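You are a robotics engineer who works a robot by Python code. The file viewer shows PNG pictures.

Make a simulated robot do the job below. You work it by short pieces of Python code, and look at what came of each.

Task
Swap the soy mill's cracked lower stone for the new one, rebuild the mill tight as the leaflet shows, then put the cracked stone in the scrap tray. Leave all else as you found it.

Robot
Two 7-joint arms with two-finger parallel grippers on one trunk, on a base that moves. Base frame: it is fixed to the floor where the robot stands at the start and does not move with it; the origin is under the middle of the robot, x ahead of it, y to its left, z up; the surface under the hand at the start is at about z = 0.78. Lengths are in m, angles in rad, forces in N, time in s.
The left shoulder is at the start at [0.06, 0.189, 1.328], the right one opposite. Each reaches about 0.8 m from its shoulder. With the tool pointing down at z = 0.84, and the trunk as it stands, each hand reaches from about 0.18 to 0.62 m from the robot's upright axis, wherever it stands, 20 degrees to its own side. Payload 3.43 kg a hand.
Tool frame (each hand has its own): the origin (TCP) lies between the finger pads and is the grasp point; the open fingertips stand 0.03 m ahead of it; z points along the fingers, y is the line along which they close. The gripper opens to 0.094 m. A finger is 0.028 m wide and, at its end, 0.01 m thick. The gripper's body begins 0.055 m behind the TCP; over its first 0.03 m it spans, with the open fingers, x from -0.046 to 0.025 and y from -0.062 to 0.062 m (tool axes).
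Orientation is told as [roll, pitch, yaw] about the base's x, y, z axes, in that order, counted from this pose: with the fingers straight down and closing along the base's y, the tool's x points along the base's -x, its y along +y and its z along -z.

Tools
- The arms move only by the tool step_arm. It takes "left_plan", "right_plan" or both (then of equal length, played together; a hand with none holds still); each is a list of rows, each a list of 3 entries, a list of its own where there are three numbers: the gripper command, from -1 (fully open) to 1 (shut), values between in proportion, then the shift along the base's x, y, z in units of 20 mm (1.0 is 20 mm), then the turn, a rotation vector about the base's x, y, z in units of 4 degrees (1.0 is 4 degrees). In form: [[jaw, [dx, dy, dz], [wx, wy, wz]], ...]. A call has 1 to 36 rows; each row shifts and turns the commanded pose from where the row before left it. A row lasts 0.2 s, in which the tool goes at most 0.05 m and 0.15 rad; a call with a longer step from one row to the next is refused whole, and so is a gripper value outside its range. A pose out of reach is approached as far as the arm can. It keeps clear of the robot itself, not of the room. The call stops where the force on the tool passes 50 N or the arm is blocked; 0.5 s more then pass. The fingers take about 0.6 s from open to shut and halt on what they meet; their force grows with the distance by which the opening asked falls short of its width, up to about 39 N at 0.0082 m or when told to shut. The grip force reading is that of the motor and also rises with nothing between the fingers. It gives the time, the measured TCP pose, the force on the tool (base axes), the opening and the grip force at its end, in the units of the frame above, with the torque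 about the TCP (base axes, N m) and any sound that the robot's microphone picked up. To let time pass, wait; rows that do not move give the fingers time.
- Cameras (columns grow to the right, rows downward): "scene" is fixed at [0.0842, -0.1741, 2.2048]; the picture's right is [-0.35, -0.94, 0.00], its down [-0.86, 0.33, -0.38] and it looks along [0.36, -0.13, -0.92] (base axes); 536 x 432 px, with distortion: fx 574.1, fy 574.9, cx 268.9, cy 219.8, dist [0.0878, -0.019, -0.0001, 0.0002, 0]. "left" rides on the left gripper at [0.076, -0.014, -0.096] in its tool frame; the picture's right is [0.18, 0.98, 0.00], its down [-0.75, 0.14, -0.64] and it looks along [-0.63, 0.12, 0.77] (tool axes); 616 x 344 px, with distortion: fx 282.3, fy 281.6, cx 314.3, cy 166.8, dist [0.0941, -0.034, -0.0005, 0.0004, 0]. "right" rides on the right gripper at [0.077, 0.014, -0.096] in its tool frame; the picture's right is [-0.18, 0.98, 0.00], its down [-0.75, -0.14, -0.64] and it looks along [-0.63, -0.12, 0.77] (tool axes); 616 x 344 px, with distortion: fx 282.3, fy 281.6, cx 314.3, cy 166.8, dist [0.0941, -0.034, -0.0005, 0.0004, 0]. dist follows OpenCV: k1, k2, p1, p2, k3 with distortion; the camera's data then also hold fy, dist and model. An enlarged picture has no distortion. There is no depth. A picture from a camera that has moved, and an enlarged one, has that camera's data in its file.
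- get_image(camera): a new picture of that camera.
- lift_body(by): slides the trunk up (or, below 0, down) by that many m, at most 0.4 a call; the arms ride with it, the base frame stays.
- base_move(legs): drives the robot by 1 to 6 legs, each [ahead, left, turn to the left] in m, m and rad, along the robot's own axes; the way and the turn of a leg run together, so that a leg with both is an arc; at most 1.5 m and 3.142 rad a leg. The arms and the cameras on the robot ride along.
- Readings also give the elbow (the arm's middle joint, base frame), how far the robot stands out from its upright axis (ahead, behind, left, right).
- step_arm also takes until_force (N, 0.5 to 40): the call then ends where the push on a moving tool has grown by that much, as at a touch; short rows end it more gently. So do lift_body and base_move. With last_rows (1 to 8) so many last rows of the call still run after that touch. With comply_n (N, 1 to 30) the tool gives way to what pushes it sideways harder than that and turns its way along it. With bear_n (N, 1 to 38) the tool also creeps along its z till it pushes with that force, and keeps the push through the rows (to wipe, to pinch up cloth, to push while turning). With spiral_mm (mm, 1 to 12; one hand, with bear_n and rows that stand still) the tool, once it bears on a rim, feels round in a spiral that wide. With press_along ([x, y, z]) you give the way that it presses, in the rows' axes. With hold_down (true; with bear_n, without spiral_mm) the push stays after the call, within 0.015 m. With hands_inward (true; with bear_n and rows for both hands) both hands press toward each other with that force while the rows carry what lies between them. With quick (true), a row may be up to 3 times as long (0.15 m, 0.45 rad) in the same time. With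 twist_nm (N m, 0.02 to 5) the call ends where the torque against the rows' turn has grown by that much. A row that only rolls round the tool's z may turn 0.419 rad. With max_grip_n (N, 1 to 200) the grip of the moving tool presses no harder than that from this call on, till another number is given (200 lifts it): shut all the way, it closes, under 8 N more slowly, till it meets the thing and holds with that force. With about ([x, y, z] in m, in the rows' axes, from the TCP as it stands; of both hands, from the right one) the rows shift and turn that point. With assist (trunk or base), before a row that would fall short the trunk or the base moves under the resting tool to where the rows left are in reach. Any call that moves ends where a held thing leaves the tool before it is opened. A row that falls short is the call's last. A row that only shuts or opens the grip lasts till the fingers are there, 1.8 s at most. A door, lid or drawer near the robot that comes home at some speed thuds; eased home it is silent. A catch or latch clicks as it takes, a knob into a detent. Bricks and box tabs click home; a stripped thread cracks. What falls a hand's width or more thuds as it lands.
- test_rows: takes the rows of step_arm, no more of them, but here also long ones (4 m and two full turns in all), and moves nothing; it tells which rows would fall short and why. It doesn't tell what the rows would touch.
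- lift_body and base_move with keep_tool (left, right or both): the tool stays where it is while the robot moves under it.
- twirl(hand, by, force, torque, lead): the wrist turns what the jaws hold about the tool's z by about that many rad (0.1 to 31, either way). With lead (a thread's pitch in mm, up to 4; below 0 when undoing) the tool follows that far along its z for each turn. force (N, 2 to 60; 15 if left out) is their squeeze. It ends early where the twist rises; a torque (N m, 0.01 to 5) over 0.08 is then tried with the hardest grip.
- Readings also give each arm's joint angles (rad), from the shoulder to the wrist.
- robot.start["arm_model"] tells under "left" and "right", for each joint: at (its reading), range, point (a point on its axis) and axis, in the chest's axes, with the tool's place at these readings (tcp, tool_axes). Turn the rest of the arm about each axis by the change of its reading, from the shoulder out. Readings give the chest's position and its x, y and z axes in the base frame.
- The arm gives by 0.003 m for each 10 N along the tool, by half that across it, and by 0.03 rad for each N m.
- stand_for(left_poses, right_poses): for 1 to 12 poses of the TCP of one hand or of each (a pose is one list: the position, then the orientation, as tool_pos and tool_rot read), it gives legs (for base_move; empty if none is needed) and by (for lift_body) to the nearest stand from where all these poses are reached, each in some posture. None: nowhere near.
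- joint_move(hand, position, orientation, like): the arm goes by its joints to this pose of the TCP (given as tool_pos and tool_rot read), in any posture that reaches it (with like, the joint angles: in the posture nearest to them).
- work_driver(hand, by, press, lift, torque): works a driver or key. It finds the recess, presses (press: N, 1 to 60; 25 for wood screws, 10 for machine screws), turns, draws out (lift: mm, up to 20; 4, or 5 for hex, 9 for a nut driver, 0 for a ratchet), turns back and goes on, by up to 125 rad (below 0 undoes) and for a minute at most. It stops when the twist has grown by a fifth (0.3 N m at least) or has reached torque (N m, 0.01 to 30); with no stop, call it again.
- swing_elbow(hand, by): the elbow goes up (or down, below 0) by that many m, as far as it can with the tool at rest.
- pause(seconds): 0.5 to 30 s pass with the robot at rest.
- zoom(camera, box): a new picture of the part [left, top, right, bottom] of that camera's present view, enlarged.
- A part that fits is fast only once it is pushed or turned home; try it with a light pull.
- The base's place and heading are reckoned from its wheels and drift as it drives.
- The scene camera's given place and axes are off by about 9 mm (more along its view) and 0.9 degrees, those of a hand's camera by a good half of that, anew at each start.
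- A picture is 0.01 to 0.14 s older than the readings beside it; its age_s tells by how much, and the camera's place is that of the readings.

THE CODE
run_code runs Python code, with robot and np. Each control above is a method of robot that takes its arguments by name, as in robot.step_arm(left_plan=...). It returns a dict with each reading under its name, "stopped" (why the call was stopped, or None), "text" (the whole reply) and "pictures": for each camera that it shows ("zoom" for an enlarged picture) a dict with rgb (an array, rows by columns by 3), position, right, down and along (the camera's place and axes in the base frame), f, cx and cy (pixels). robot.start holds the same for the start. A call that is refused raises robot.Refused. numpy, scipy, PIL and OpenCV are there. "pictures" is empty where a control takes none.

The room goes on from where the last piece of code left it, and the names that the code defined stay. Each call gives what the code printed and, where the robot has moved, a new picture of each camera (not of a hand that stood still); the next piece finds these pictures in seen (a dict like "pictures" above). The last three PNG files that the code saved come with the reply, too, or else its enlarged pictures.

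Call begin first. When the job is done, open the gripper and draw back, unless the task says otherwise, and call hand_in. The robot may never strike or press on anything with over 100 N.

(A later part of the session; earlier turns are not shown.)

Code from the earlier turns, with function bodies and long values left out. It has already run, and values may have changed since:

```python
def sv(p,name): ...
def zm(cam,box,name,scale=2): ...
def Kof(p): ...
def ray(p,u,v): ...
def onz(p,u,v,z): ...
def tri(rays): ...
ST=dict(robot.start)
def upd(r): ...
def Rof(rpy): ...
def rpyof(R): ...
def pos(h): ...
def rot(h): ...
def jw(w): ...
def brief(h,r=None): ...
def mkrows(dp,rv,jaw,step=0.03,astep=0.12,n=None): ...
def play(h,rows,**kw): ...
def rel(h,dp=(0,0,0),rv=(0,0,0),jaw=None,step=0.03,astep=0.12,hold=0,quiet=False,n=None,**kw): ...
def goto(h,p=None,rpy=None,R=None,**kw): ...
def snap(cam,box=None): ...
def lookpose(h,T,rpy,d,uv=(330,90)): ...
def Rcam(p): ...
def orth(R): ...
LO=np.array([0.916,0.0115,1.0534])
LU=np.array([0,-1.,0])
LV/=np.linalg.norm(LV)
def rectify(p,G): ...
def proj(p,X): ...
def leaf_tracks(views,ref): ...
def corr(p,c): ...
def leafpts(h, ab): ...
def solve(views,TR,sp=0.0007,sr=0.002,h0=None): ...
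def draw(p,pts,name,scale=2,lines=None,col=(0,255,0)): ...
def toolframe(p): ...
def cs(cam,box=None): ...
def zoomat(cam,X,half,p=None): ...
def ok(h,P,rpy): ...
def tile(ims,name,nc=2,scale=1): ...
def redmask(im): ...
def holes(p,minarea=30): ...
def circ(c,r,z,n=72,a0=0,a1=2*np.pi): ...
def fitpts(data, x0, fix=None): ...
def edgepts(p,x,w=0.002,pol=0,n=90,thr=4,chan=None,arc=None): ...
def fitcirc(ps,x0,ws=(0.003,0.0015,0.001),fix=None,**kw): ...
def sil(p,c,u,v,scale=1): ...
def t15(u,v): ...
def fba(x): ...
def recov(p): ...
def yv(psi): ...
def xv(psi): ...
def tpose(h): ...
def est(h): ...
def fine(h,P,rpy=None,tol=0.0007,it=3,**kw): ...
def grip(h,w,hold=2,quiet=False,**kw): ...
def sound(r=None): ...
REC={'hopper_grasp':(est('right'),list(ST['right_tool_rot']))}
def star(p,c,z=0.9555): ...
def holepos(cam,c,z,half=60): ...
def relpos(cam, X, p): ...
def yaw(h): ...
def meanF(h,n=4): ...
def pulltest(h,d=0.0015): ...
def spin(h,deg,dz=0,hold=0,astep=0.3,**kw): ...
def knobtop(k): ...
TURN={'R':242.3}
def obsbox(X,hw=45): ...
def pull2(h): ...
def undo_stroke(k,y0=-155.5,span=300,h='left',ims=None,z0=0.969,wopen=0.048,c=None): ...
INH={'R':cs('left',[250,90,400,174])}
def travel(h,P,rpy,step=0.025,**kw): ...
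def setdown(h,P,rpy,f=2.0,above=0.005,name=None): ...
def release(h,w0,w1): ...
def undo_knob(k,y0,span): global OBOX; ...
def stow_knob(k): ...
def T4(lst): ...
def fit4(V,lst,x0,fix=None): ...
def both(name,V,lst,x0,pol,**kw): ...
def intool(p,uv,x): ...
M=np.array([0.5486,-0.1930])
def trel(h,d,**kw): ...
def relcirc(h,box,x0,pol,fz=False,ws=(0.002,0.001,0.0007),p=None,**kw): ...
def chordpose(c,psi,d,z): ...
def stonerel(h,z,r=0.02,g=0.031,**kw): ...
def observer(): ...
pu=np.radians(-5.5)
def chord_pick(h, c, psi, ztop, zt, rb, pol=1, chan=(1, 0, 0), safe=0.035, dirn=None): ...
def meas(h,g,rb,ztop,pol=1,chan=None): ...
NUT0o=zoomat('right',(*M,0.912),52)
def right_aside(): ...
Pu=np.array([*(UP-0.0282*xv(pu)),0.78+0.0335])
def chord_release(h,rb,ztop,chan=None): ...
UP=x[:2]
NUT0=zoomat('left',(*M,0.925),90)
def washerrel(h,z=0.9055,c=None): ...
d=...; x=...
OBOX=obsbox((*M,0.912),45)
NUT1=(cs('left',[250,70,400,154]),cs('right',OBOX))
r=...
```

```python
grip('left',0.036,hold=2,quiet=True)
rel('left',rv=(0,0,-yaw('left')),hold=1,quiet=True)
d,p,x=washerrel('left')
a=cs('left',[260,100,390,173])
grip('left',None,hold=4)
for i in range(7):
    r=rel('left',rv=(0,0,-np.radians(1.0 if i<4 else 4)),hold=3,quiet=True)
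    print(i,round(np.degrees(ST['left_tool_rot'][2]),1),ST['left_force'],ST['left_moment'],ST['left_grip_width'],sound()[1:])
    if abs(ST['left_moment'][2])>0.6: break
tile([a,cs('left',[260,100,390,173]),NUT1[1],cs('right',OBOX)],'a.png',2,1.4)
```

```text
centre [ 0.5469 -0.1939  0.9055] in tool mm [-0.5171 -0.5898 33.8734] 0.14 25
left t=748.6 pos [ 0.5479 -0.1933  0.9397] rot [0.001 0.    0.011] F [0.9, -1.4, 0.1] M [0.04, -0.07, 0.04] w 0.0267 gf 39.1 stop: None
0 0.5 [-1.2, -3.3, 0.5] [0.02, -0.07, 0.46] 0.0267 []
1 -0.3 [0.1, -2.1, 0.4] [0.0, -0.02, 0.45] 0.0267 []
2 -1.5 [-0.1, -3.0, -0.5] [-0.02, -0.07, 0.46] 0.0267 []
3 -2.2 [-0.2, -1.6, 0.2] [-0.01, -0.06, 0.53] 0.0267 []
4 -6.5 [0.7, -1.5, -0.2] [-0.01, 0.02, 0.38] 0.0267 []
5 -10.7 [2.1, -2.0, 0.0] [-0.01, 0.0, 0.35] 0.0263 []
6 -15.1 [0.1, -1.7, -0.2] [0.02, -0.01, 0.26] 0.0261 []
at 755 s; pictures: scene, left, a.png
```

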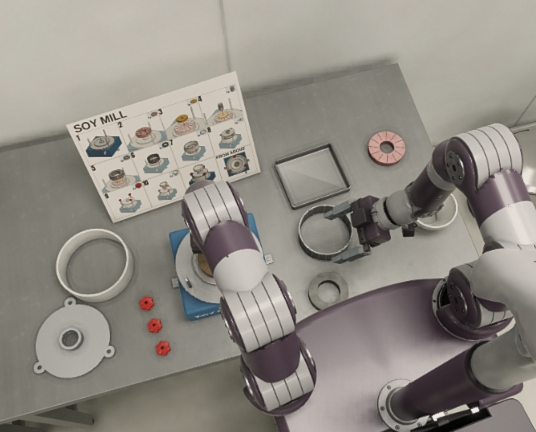

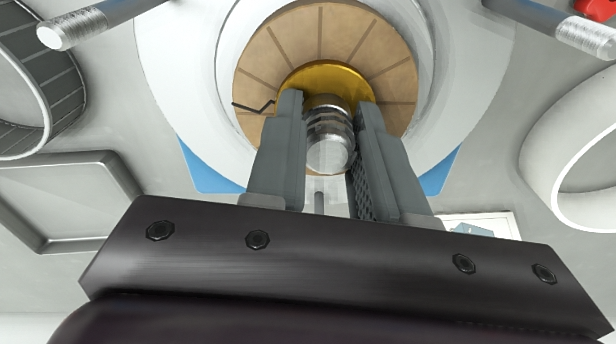

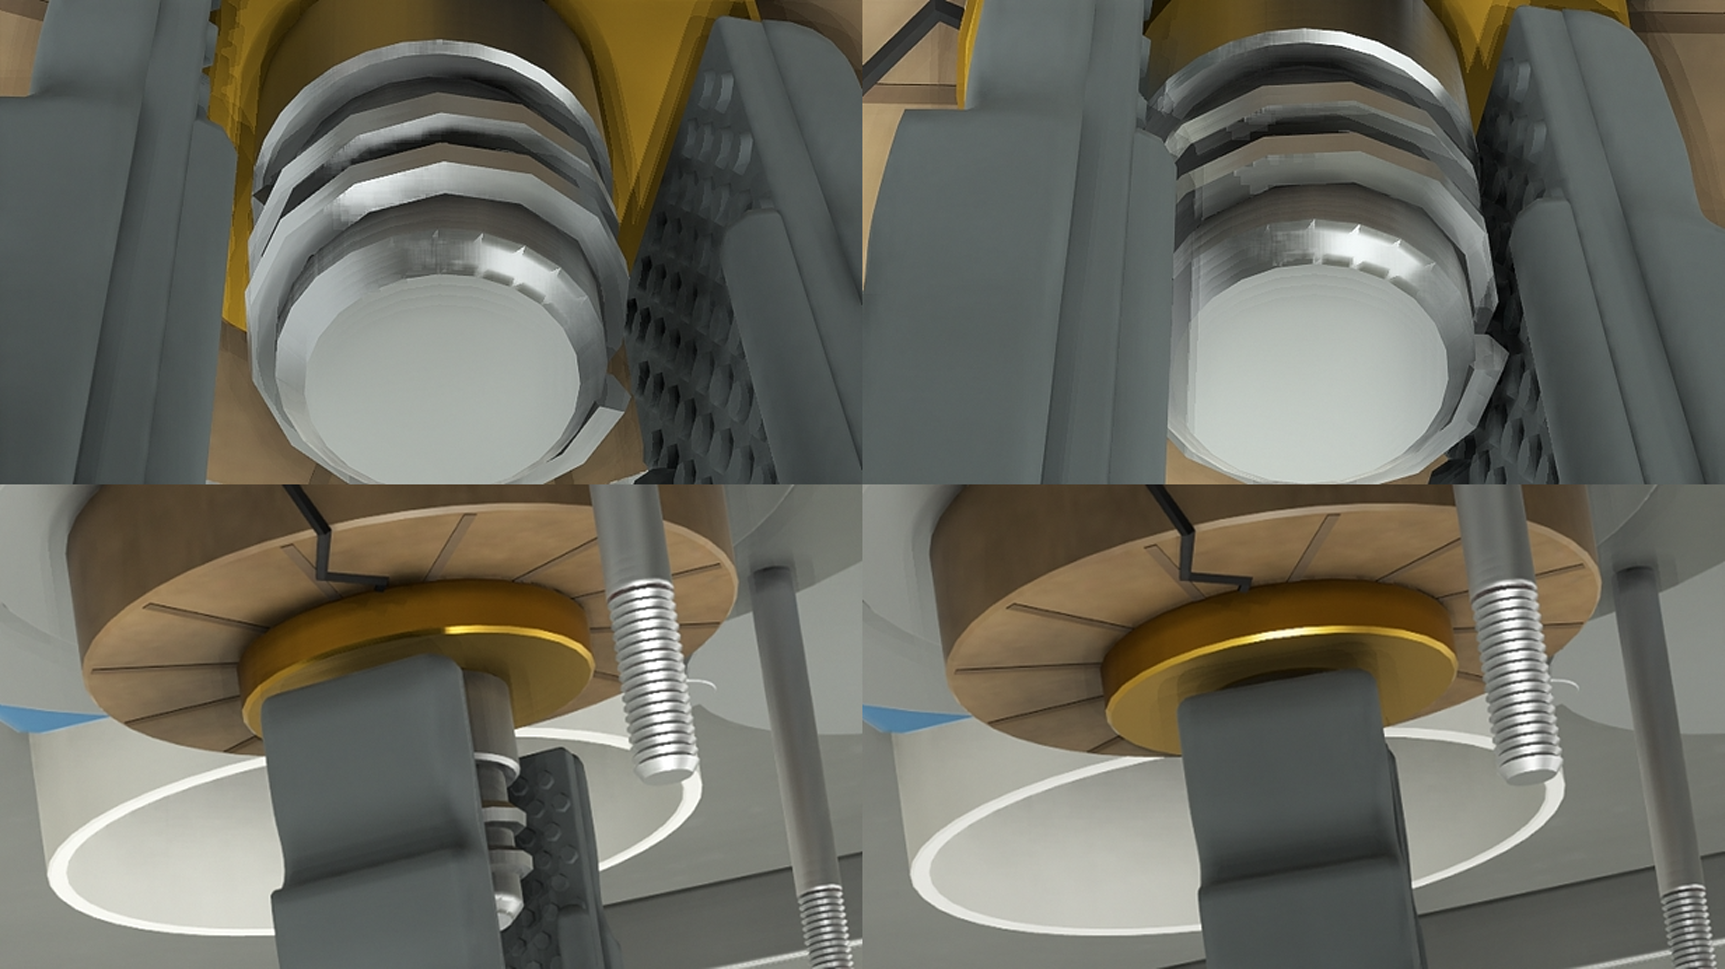

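```python
for i in range(3):
    rel('left',(0,0,0.0015),n=2,hold=3)
    if ST['left_force'][2]<-9: break
b=cs('right',OBOX)
grip('left',0.04,hold=2,quiet=True)
rel('left',(0,0,0.10),quiet=True)
T4p=LO+0.36*LU+0.08*LV
rpy=(0,-0.55,-0.3);P=lookpose('left',T4p,rpy,0.33,(325,110));print(P)
travel('left',P,rpy,jaw=-1,hold=1)
p=cs('left')
z=zoomat('left',T4p,52,p);z2=zoomat('left',LO+0.26*LU+0.08*LV,52,p)
def rot180(z): return z['rgb'][::-1,::-1]
tile([rot180(z),rot180(z2)],'a.png',1,2)
sv(b,'b.png')
```

```text
left t=756.2 pos [ 0.5491 -0.1926  0.9401] rot [-0.001  0.004 -0.263] F [0.5, -2.1, -6.1] M [0.06, -0.03, 0.24] w 0.0261 gf 39.6 stop: None
left t=757.3 pos [ 0.5491 -0.1926  0.9401] rot [-0.001  0.004 -0.263] F [1.2, -3.2, -9.1] M [0.02, -0.05, 0.19] w 0.0261 gf 39.4 stop: None
[ 0.7129 -0.3239  1.1085]
at 763 s; pictures: scene, left, a.png, b.png
```

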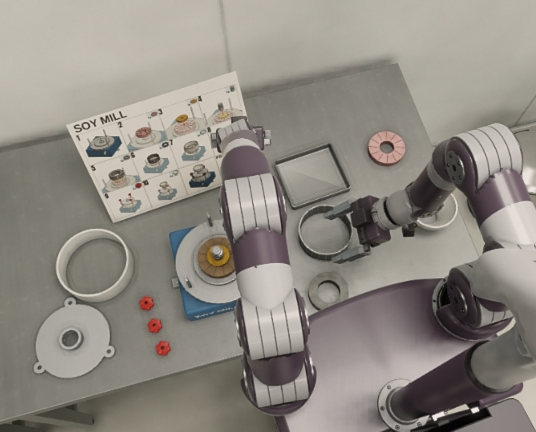

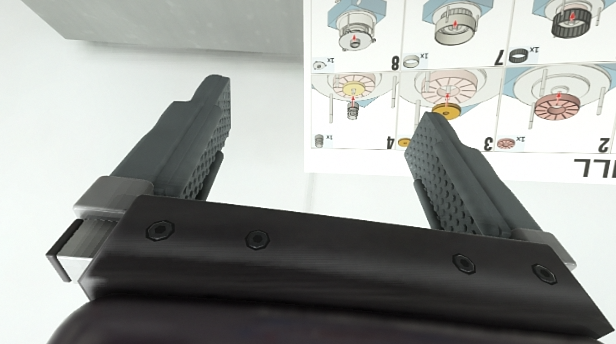

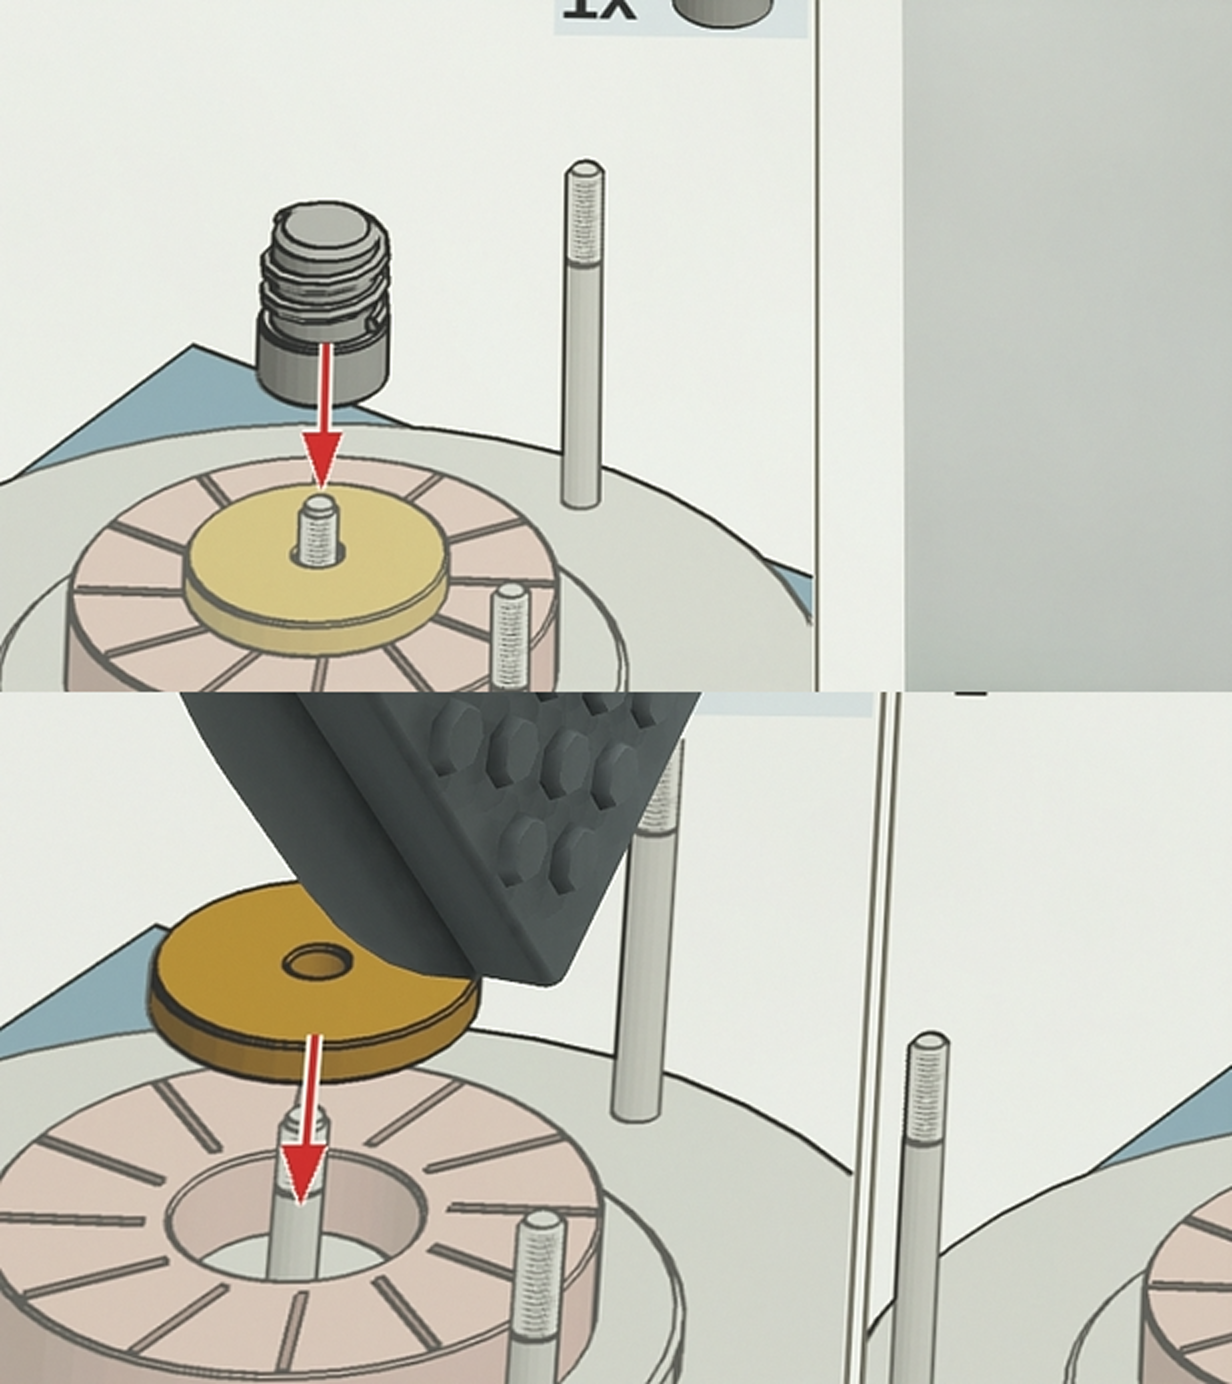

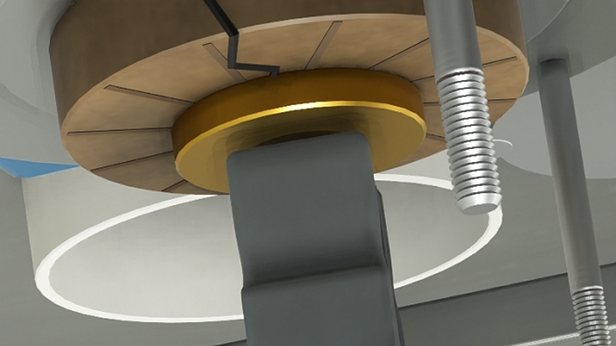

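```python
def nutpic():
    return cs('left',[260,100,390,173])
def to_nut(yawdeg,z=0.9405):
    travel('left',(*M,1.02),(0,0,np.radians(yawdeg)),jaw=jw(0.042))
    fine('left',(*M,0.975),(0,0,np.radians(yawdeg)),it=2)
    r=rel('left',(0,0,z-0.975),step=0.006,until_force=3,hold=1,quiet=True);assert not r['stopped']
    fine('left',(*M,z),it=2)
travel('left',(0.6,-0.25,1.08),(0,0,0))
to_nut(11)
a=nutpic()
grip('left',None,hold=4)
r=rel('left',rv=(0,0,np.radians(60)),astep=0.36,hold=1,twist_nm=1.5);print(sound())
b=nutpic()
tile([a,b],'a.png',2,1.4)
```

```text
fine left err mm [-0.5055  0.3131 -0.2867] rot [-0.001, -0.002, 0.189] F [0.5, -0.4, 0.1] j [0.075, 0.365, 0.792, 1.635, 0.007, 0.346, 0.106]
fine left err mm [-0.0729  0.1206  0.9203] rot [-0.001, -0.002, 0.189] F [-0.2, -0.2, 0.3] j [0.073, 0.457, 0.82, 1.578, 0.007, 0.283, 0.106]
left t=771.3 pos [ 0.5486 -0.1922  0.9417] rot [0.    0.    0.194] F [1.4, 2.0, -0.6] M [-0.01, -0.04, 0.04] w 0.0256 gf 39.4 stop: None
left t=772.4 pos [ 0.5486 -0.1922  0.9419] rot [-0.001  0.001  1.246] F [-0.5, 2.6, 0.1] M [0.02, -0.1, -0.04] w 0.0256 gf 39.3 stop: None
["left joints allow a turn about the tool's z of: [4.014, -1.745]"]
at 772 s; pictures: scene, left, a.png
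```

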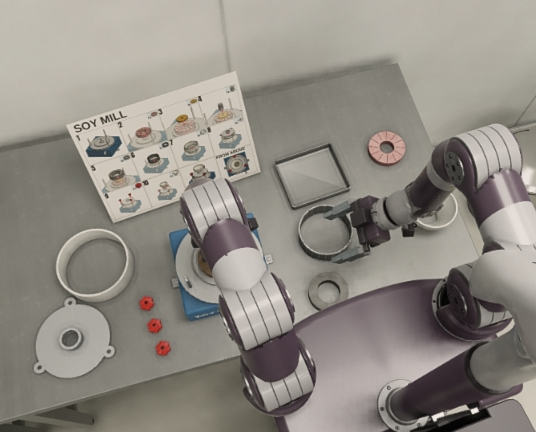

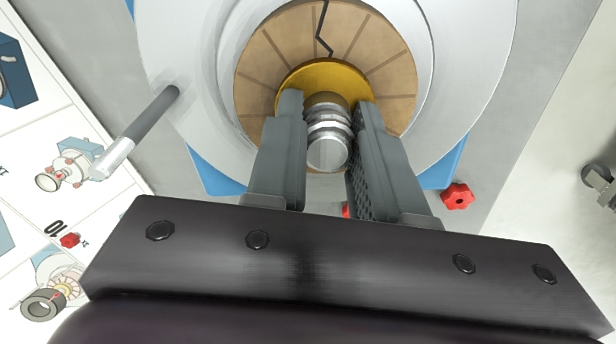

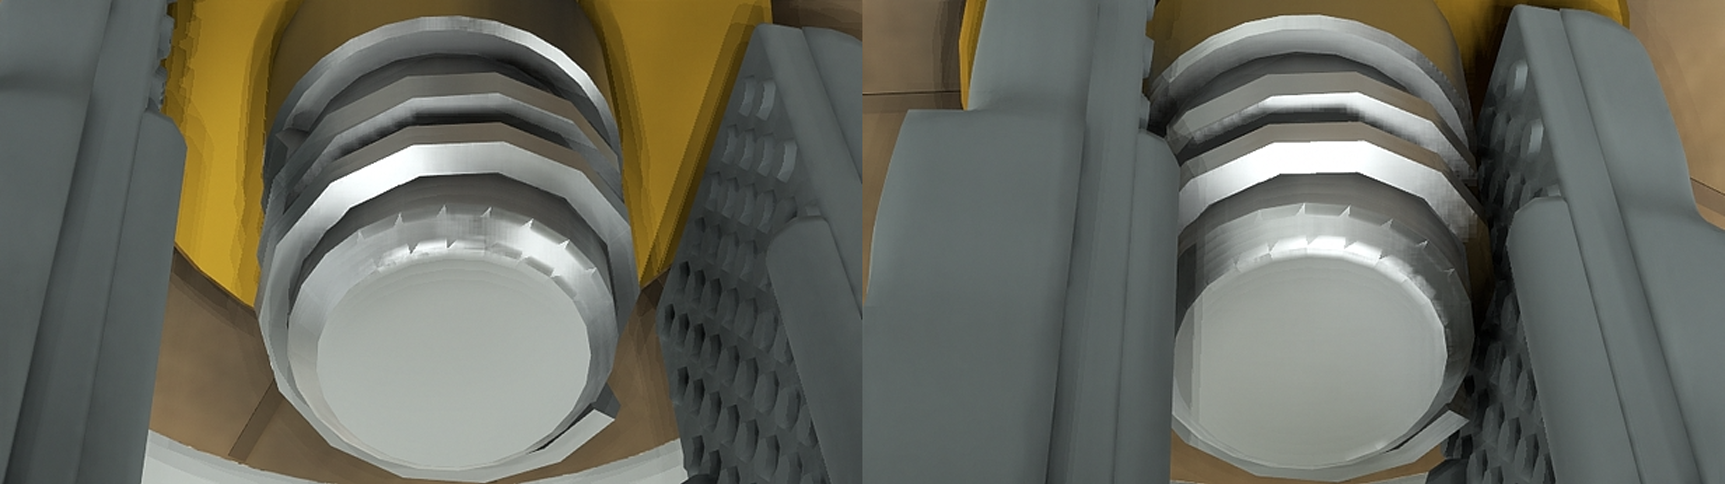

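```python
r=spin('left',161-np.degrees(yaw('left')),0.0006,hold=2);TURN['N']=150
print(ST['left_force'],ST['left_moment'])
ims=[]
for s_ in range(6):
    o=undo_stroke('N',-139,300,ims=ims,z0=0.942,wopen=0.04,c=M)
    if o: break
ims.append(cs('right',OBOX));tile(ims,'a.png',3);print(o)
```

```text
[0.1, 2.4, 1.2] [0.03, 0.01, 0.02]
1.25 [ 0.55   -0.1943  0.9445] [0.3, -1.7, 1.8] -0.02 0.0259 [] pull [-3.5] False
2.08 [ 0.5491 -0.1931  0.9443] [1.1, 2.1, 2.1] 0.02 0.0262 [] pull [-3.8] False
2.92 [ 0.5486 -0.1932  0.9453] [1.6, 2.1, 2.9] -0.04 0.0256 [] pull [-3.6] False
3.75 [ 0.5499 -0.1924  0.9457] [-0.7, -1.2, 3.6] -0.01 0.0255 [] pull [-1.0, -1.4, -1.0] True
free
at 844 s; pictures: scene, left, a.png
```

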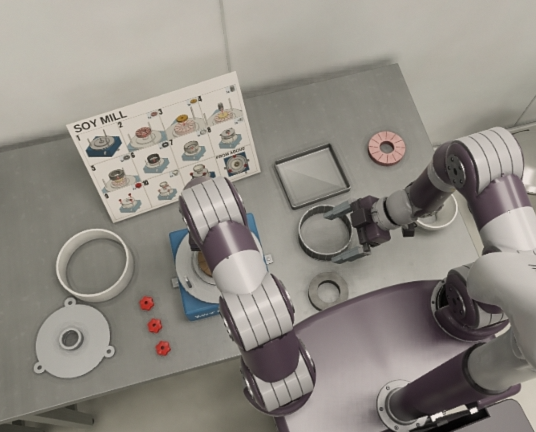

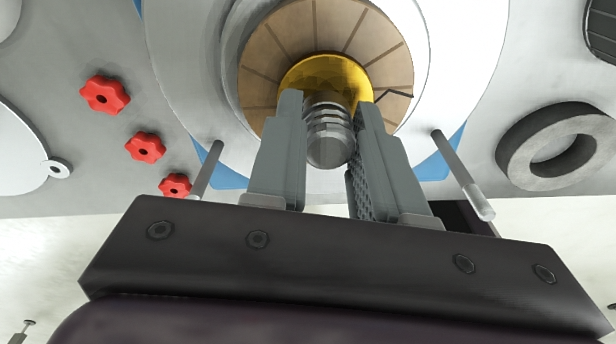

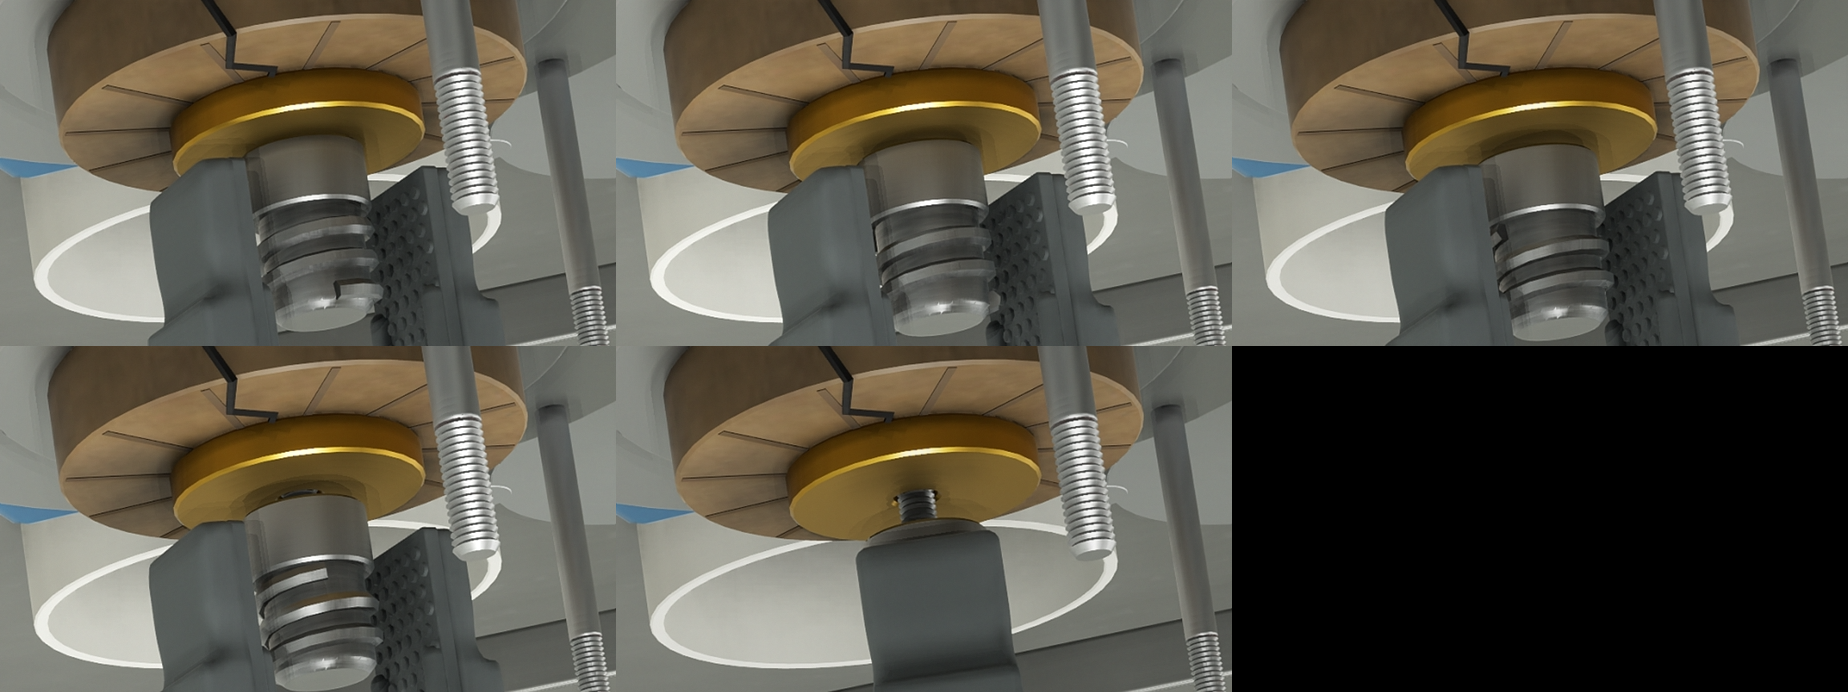

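```python
r=rel('left',(0,0,0.02),step=0.004,until_force=5,quiet=True);assert not r['stopped']
rel('left',(0,0,1.03-pos('left')[2]),step=0.015,quiet=True)
SPo=zoomat('right',(*M,0.905),52)
spin('left',-np.degrees(yaw('left')),astep=0.2,hold=1)
INH['N']=nutpic()
right_aside()
NP=np.array([0.612,-0.374])
travel('left',(*NP,1.02),(0,0,0))
travel('left',(*NP,0.93),(0,0,0))
p=cs('left')
fp=[[[NP[0]+a,NP[1]+b,0.80] for a,b in [(-0.014,-0.037),(0.014,-0.037),(0.014,0.037),(-0.014,0.037),(-0.014,-0.037)]]]
draw(p,[(*NP,0.78)],'a.png',2,fp+[circ([0.5453,-0.4745],0.0695,0.83)])
draw(SPo,[],'b.png',2)
```

```text
at 858 s; pictures: scene, right, left, a.png, b.png
```

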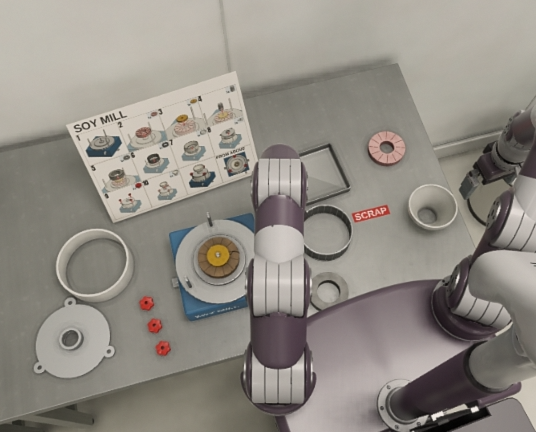

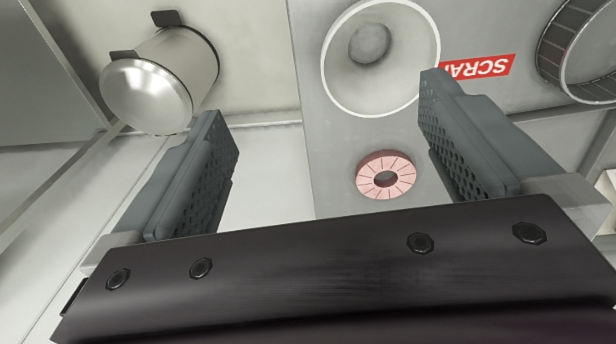

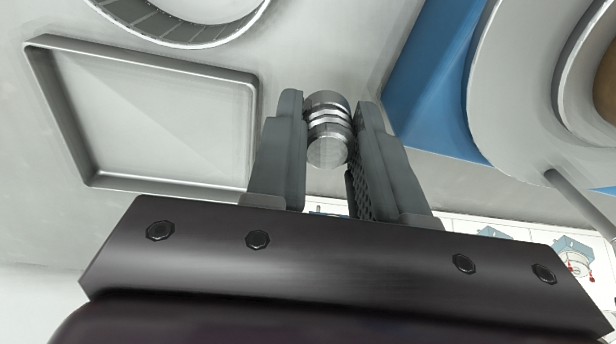

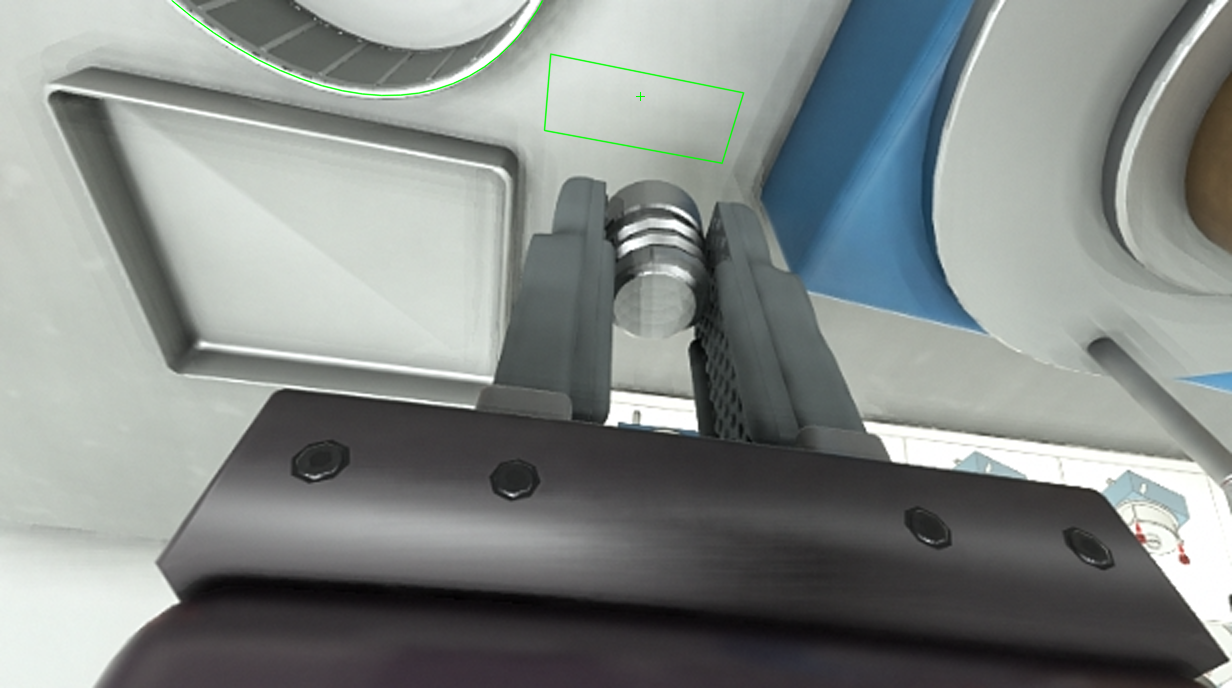

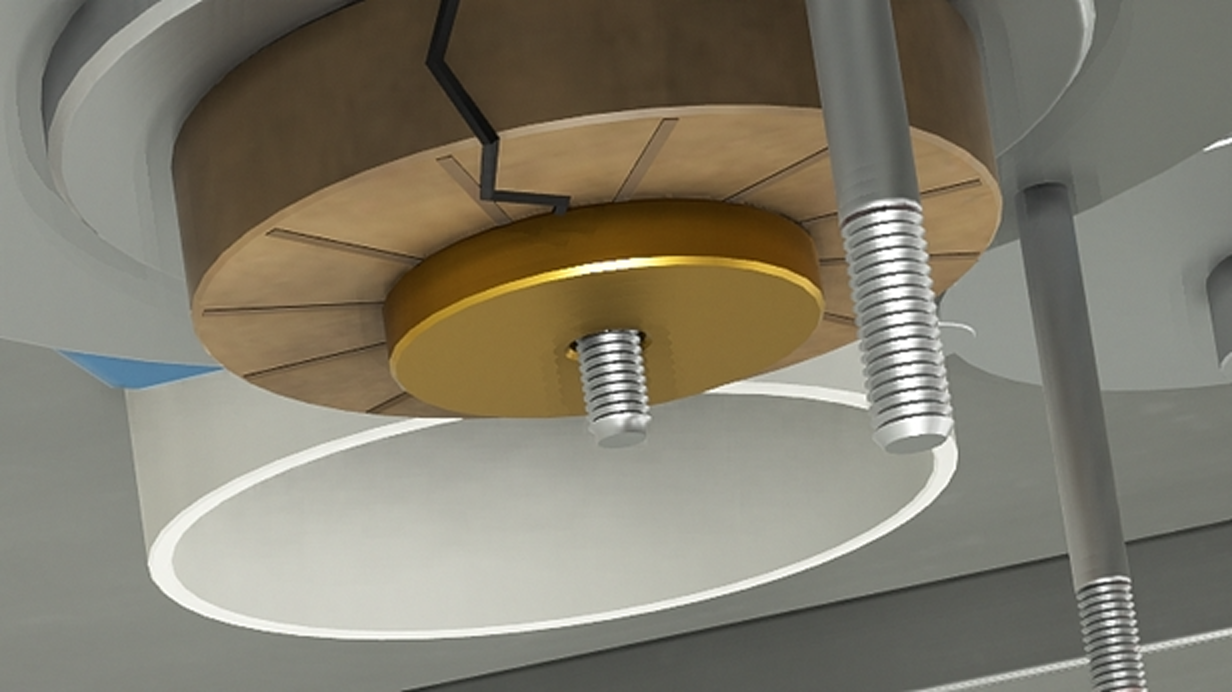

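```python
print('spindle top',sil(SPo,M,621,437,2))
r=setdown('left',(*NP,0.8155),(0,0,0),above=0.006);assert r['stopped']
REC['nut_place']=(est('left'),list(ST['left_tool_rot']))
release('left',0.0256,0.042)
NUTrel=nutpic()
rel('left',(0,0,0.045),step=0.008,hold=1,quiet=True)
NUTtab=zoomat('left',(*NP,0.80),70)
rel('left',(0,0,0.15),quiet=True)
travel('left',(*M,1.01),(0,0,0),jaw=jw(0.07))
observer()
fine('left',(*M,0.96),(0,0,0))
d,p,x=washerrel('left')
d2,p2,x2=relcirc('left',None,[*M,0.0268,0.9055],-1,p=p,chan=(1,0,-1),ws=(0.003,0.0015,0.001))
tile([NUTrel,NUTtab,draw(p,[],None,1,[circ(x,0.0268,0.9055),circ(x,0.0055,0.906)])],'a.png',2,1.4)
```

```text
spindle top [0.0011 0.9166]
fine left err mm [-0.7574  0.7263 -0.91  ] rot [0.0, 0.001, 0.0] F [-0.7, -0.4, -1.8] j [-0.367, 1.082, 0.543, 1.124, 0.0, 0.394, 0.365]
left t=862.2 pos [ 0.6129 -0.373   0.8171] rot [0.    0.001 0.   ] F [1.3, 0.3, 0.3] M [0.0, -0.03, 0.01] w 0.0255 gf 39.2 stop: stopped in row 6 (left hand): the force on the tool changed by as much as was asked; the commanded pose now lies on the row's line, as far along as the tool got
[ 0.4554 -0.4614  1.0269]
right t=872.0 pos [ 0.4567 -0.4606  1.0288] rot [ 0.005 -0.8    1.348] F [-0.4, 0.1, -0.2] M [-0.01, 0.02, 0.01] w 0.0941 gf 0.1 stop: None
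[0.04, -0.021, 1.018, 2.025, 1.634, 0.785, -2.971]
fine left err mm [ 0.0699 -0.613  -0.5403] rot [-0.001, -0.002, -0.002] F [0.2, -0.4, -0.3] j [0.073, 0.513, 0.534, 1.81, 0.007, 0.284, -0.084]
centre [ 0.5477 -0.1937  0.9055] in tool mm [ 0.1121  0.2667 54.4195] 0.1 145
centre [ 0.5481 -0.1936  0.9048] in tool mm [-0.2663  0.3586 55.0851] 0.05 144
at 875 s; pictures: scene, right, left, a.png
```

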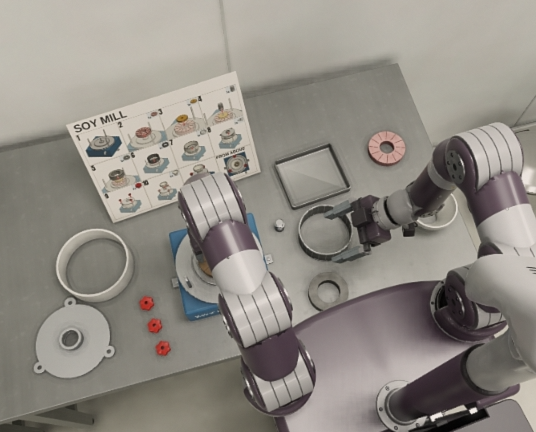

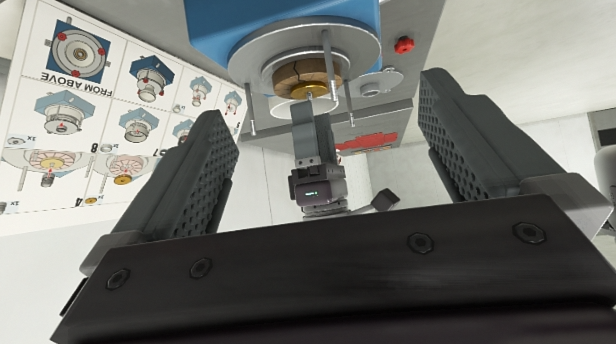

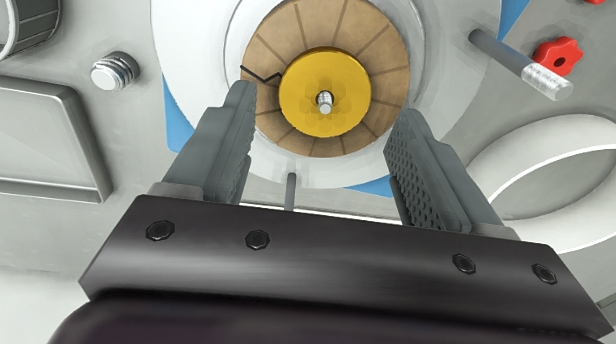

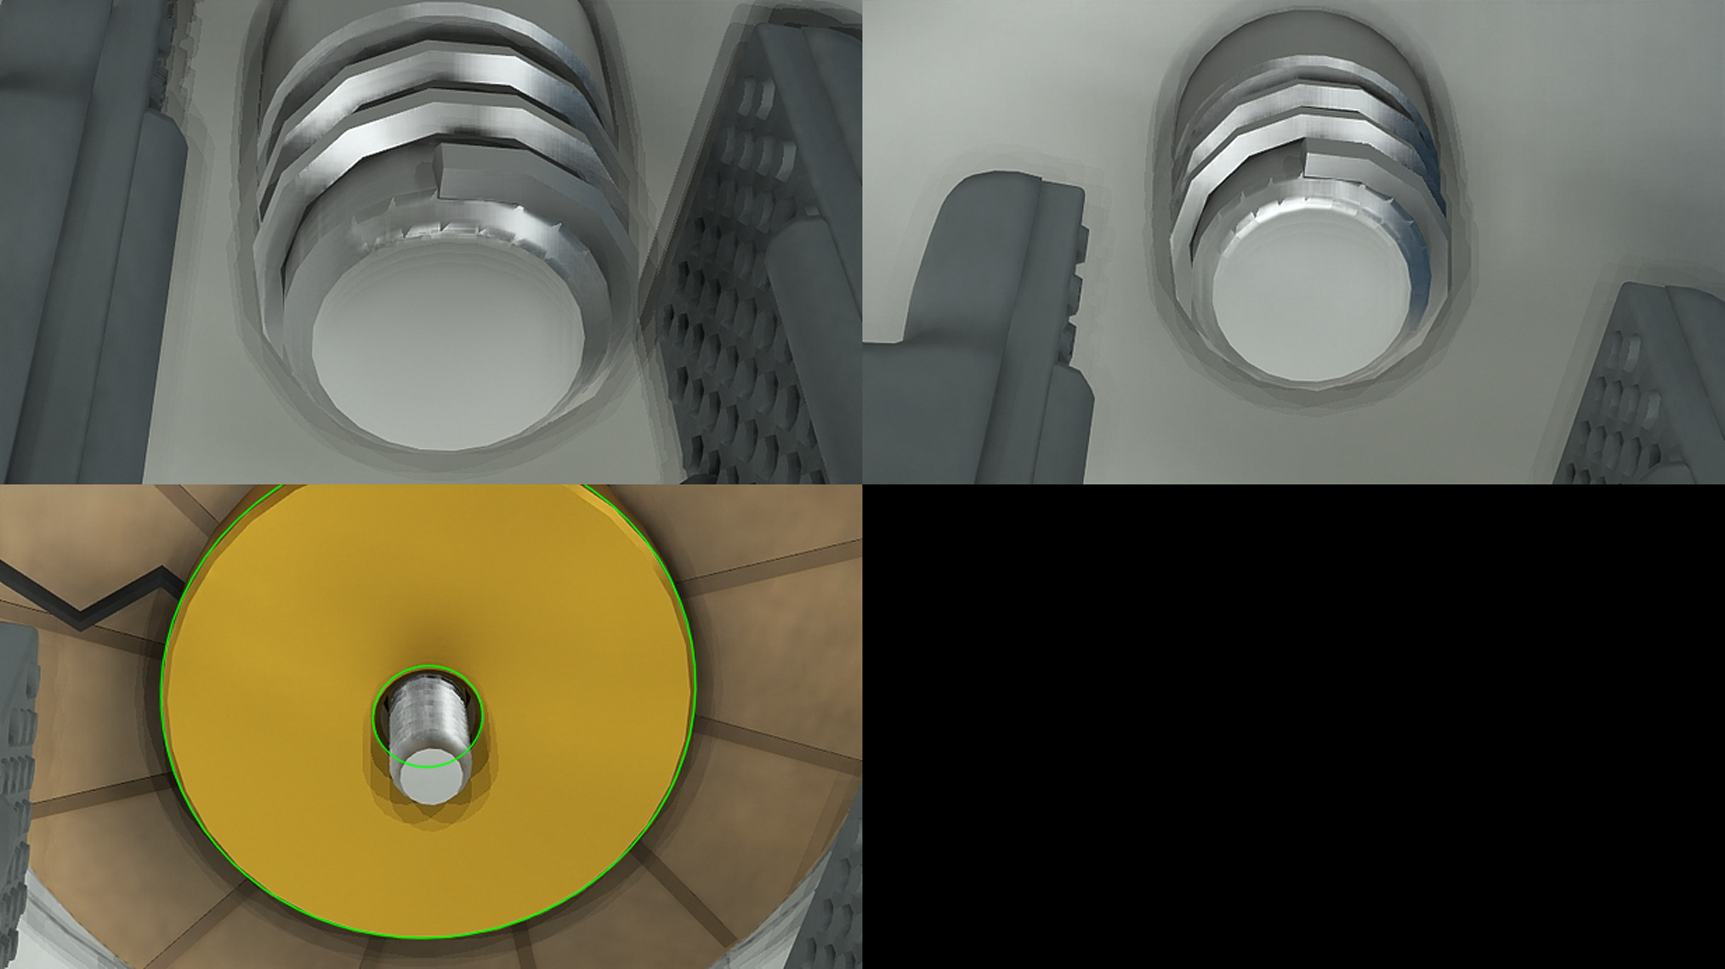

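```python
trel('left',(0,0.0003,0),quiet=True,jaw=jw(0.066))
rel('left',(0,0,-0.025),step=0.006,quiet=True)
r=rel('left',(0,0,-0.011),step=0.001,until_force=2)
print('touch z',est('left'))
rel('left',(0,0,0.0015),hold=2)
grip('left',0.058,hold=1,quiet=True)
grip('left',None,hold=4)
REC['washer_grasp']=(est('left'),list(ST['left_tool_rot']))
WA0=cs('left',[245,55,405,145]);a=cs('right',OBOX)
r=rel('left',(0,0,0.022),step=0.003,until_force=6,hold=2)
tile([WA0,cs('left',[245,55,405,145]),a,cs('right',OBOX)],'a.png',2,1.4)
```

```text
left t=879.1 pos [ 0.5488 -0.1924  0.929 ] rot [-0.001  0.    -0.002] F [-0.3, -0.1, 0.0] M [0.0, -0.01, 0.0] w 0.066 gf 0.1 stop: stopped in row 10 (left hand): the force on the tool changed by as much as was asked; the commanded pose now lies on the row's line, as far along as the tool got
touch z [ 0.5478 -0.1921  0.9282]
left t=879.8 pos [ 0.5475 -0.1919  0.9291] rot [-0.001  0.    -0.002] F [0.4, -0.5, 0.1] M [-0.02, 0.02, 0.02] w 0.066 gf 0.1 stop: None
left t=882.0 pos [ 0.5473 -0.1916  0.9288] rot [ 0.002  0.004 -0.003] F [1.5, -0.7, -0.7] M [0.03, -0.05, 0.0] w 0.0531 gf 39.0 stop: None
left t=884.2 pos [ 0.5504 -0.1932  0.9509] rot [ 0.002  0.004 -0.003] F [-0.5, -0.1, -1.3] M [-0.03, 0.0, -0.02] w 0.0531 gf 38.6 stop: None
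at 884 s; pictures: scene, left, a.png
```

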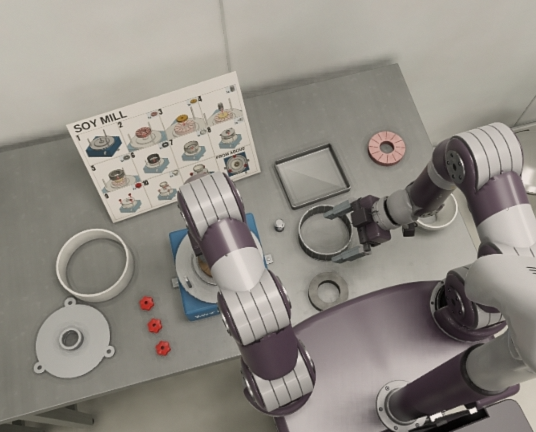

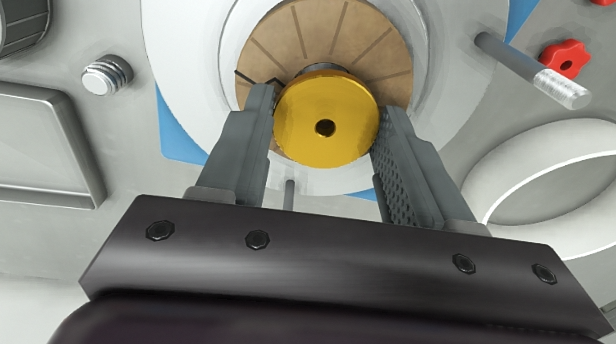

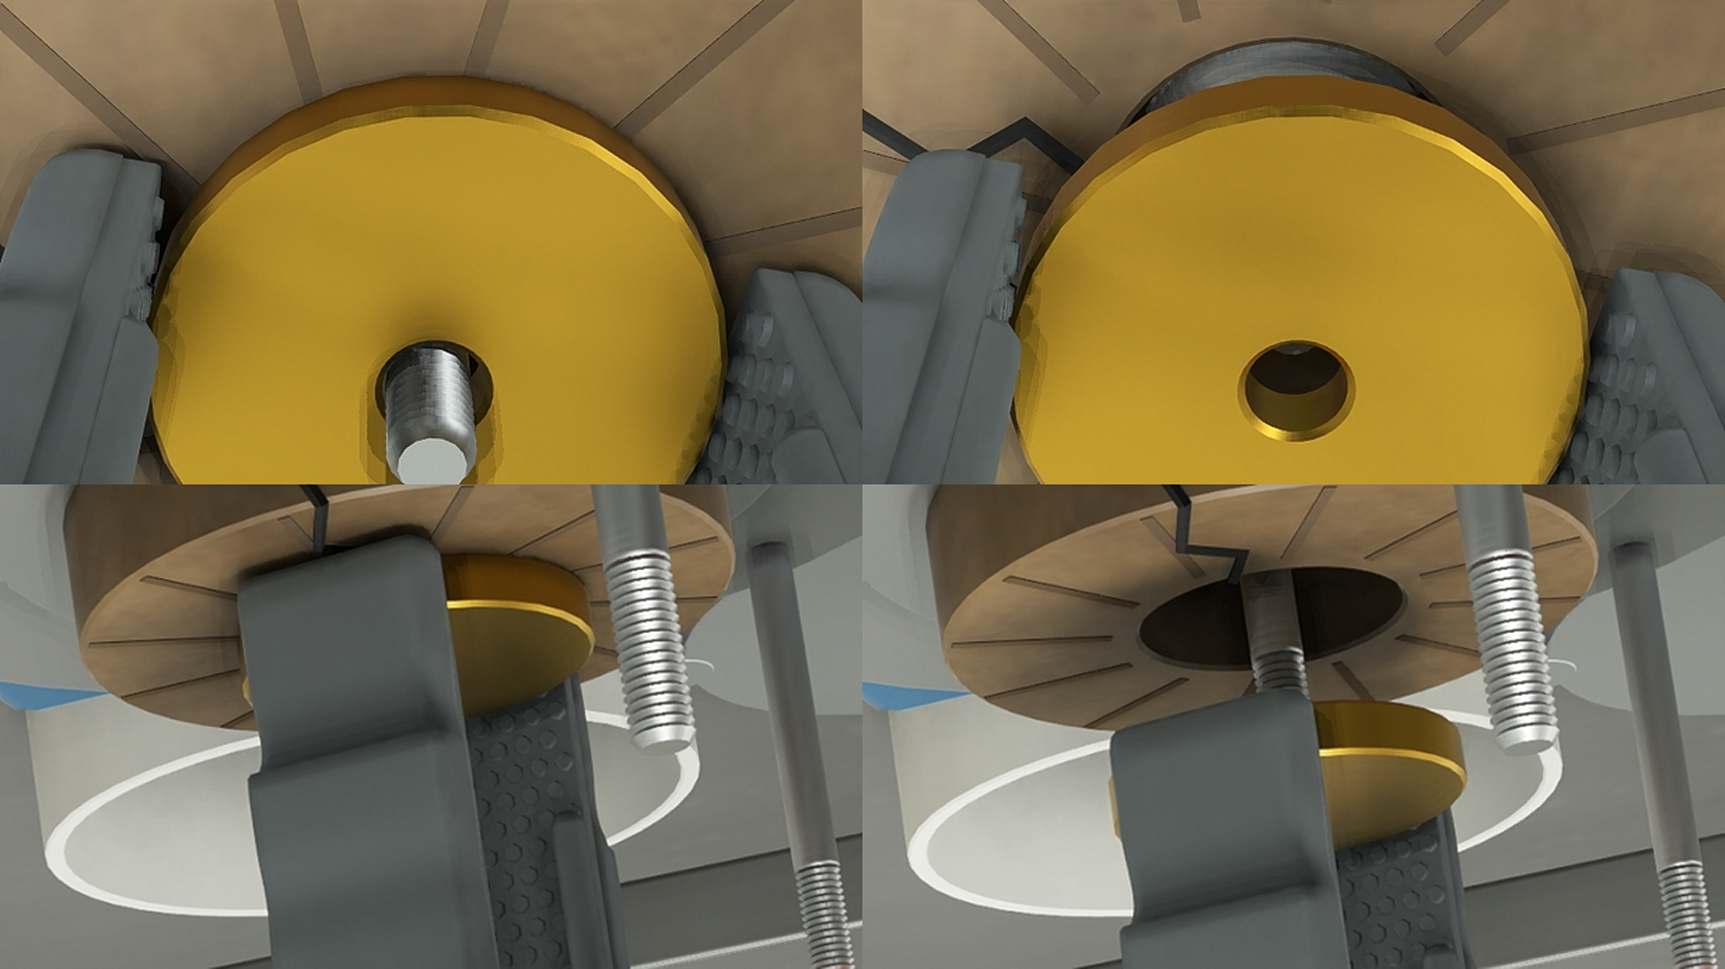

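```python
rel('left',(0,0,1.02-pos('left')[2]),step=0.015,quiet=True)
right_aside()
WAP=np.array([0.5453,-0.4745])
travel('left',(*WAP,1.02),(0,0,0))
travel('left',(*WAP,0.90),(0,0,0))
d,p,x=relcirc('left',None,[*WAP,0.0695,0.83],0,fz=True,ws=(0.003,0.0015))
assert np.linalg.norm(x[:2]-WAP)<0.004 and abs(d[0])<0.005
r=setdown('left',(*WAP,0.811),(0,0,0),above=0.005,f=2.5);assert r['stopped']
rel('left',(0,0,-0.0005),hold=2)
REC['washer_place']=(est('left'),list(ST['left_tool_rot']))
release('left',0.0531,0.066)
a=cs('left')
rel('left',(0,0,0.065),step=0.01,hold=1,quiet=True)
d,p,x=washerrel('left',0.7875,WAP);WAP=x[:2]
rel('left',(0,0,0.14),quiet=True)
tile([a,p],'a.png',2,1.4)
```

```text
centre [ 0.546  -0.4742  0.83  ] in tool mm [-1.0821  1.2911 69.3213] 0.59 62
fine left err mm [ 0.8567 -0.3913  0.3157] rot [0.002, 0.002, -0.001] F [-0.1, -0.2, -0.7] j [-0.646, 1.148, 0.44, 1.223, 0.003, 0.332, 0.641]
left t=899.9 pos [ 0.5463 -0.4748  0.8108] rot [ 0.     0.001 -0.001] F [-0.1, 0.8, -1.1] M [-0.06, -0.01, 0.0] w 0.0531 gf 39.0 stop: stopped in row 8 (left hand): the force on the tool changed by as much as was asked; the commanded pose now lies on the row's line, as far along as the tool got
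left t=900.6 pos [ 0.5462 -0.475   0.8108] rot [ 0.     0.001 -0.001] F [0.0, -0.3, -0.9] M [0.03, 0.0, -0.03] w 0.0531 gf 38.8 stop: None
centre [ 0.5469 -0.4743  0.7875] in tool mm [-1.885  -0.6443 88.4472] 0.42 169
at 906 s; pictures: scene, right, left, a.png
```

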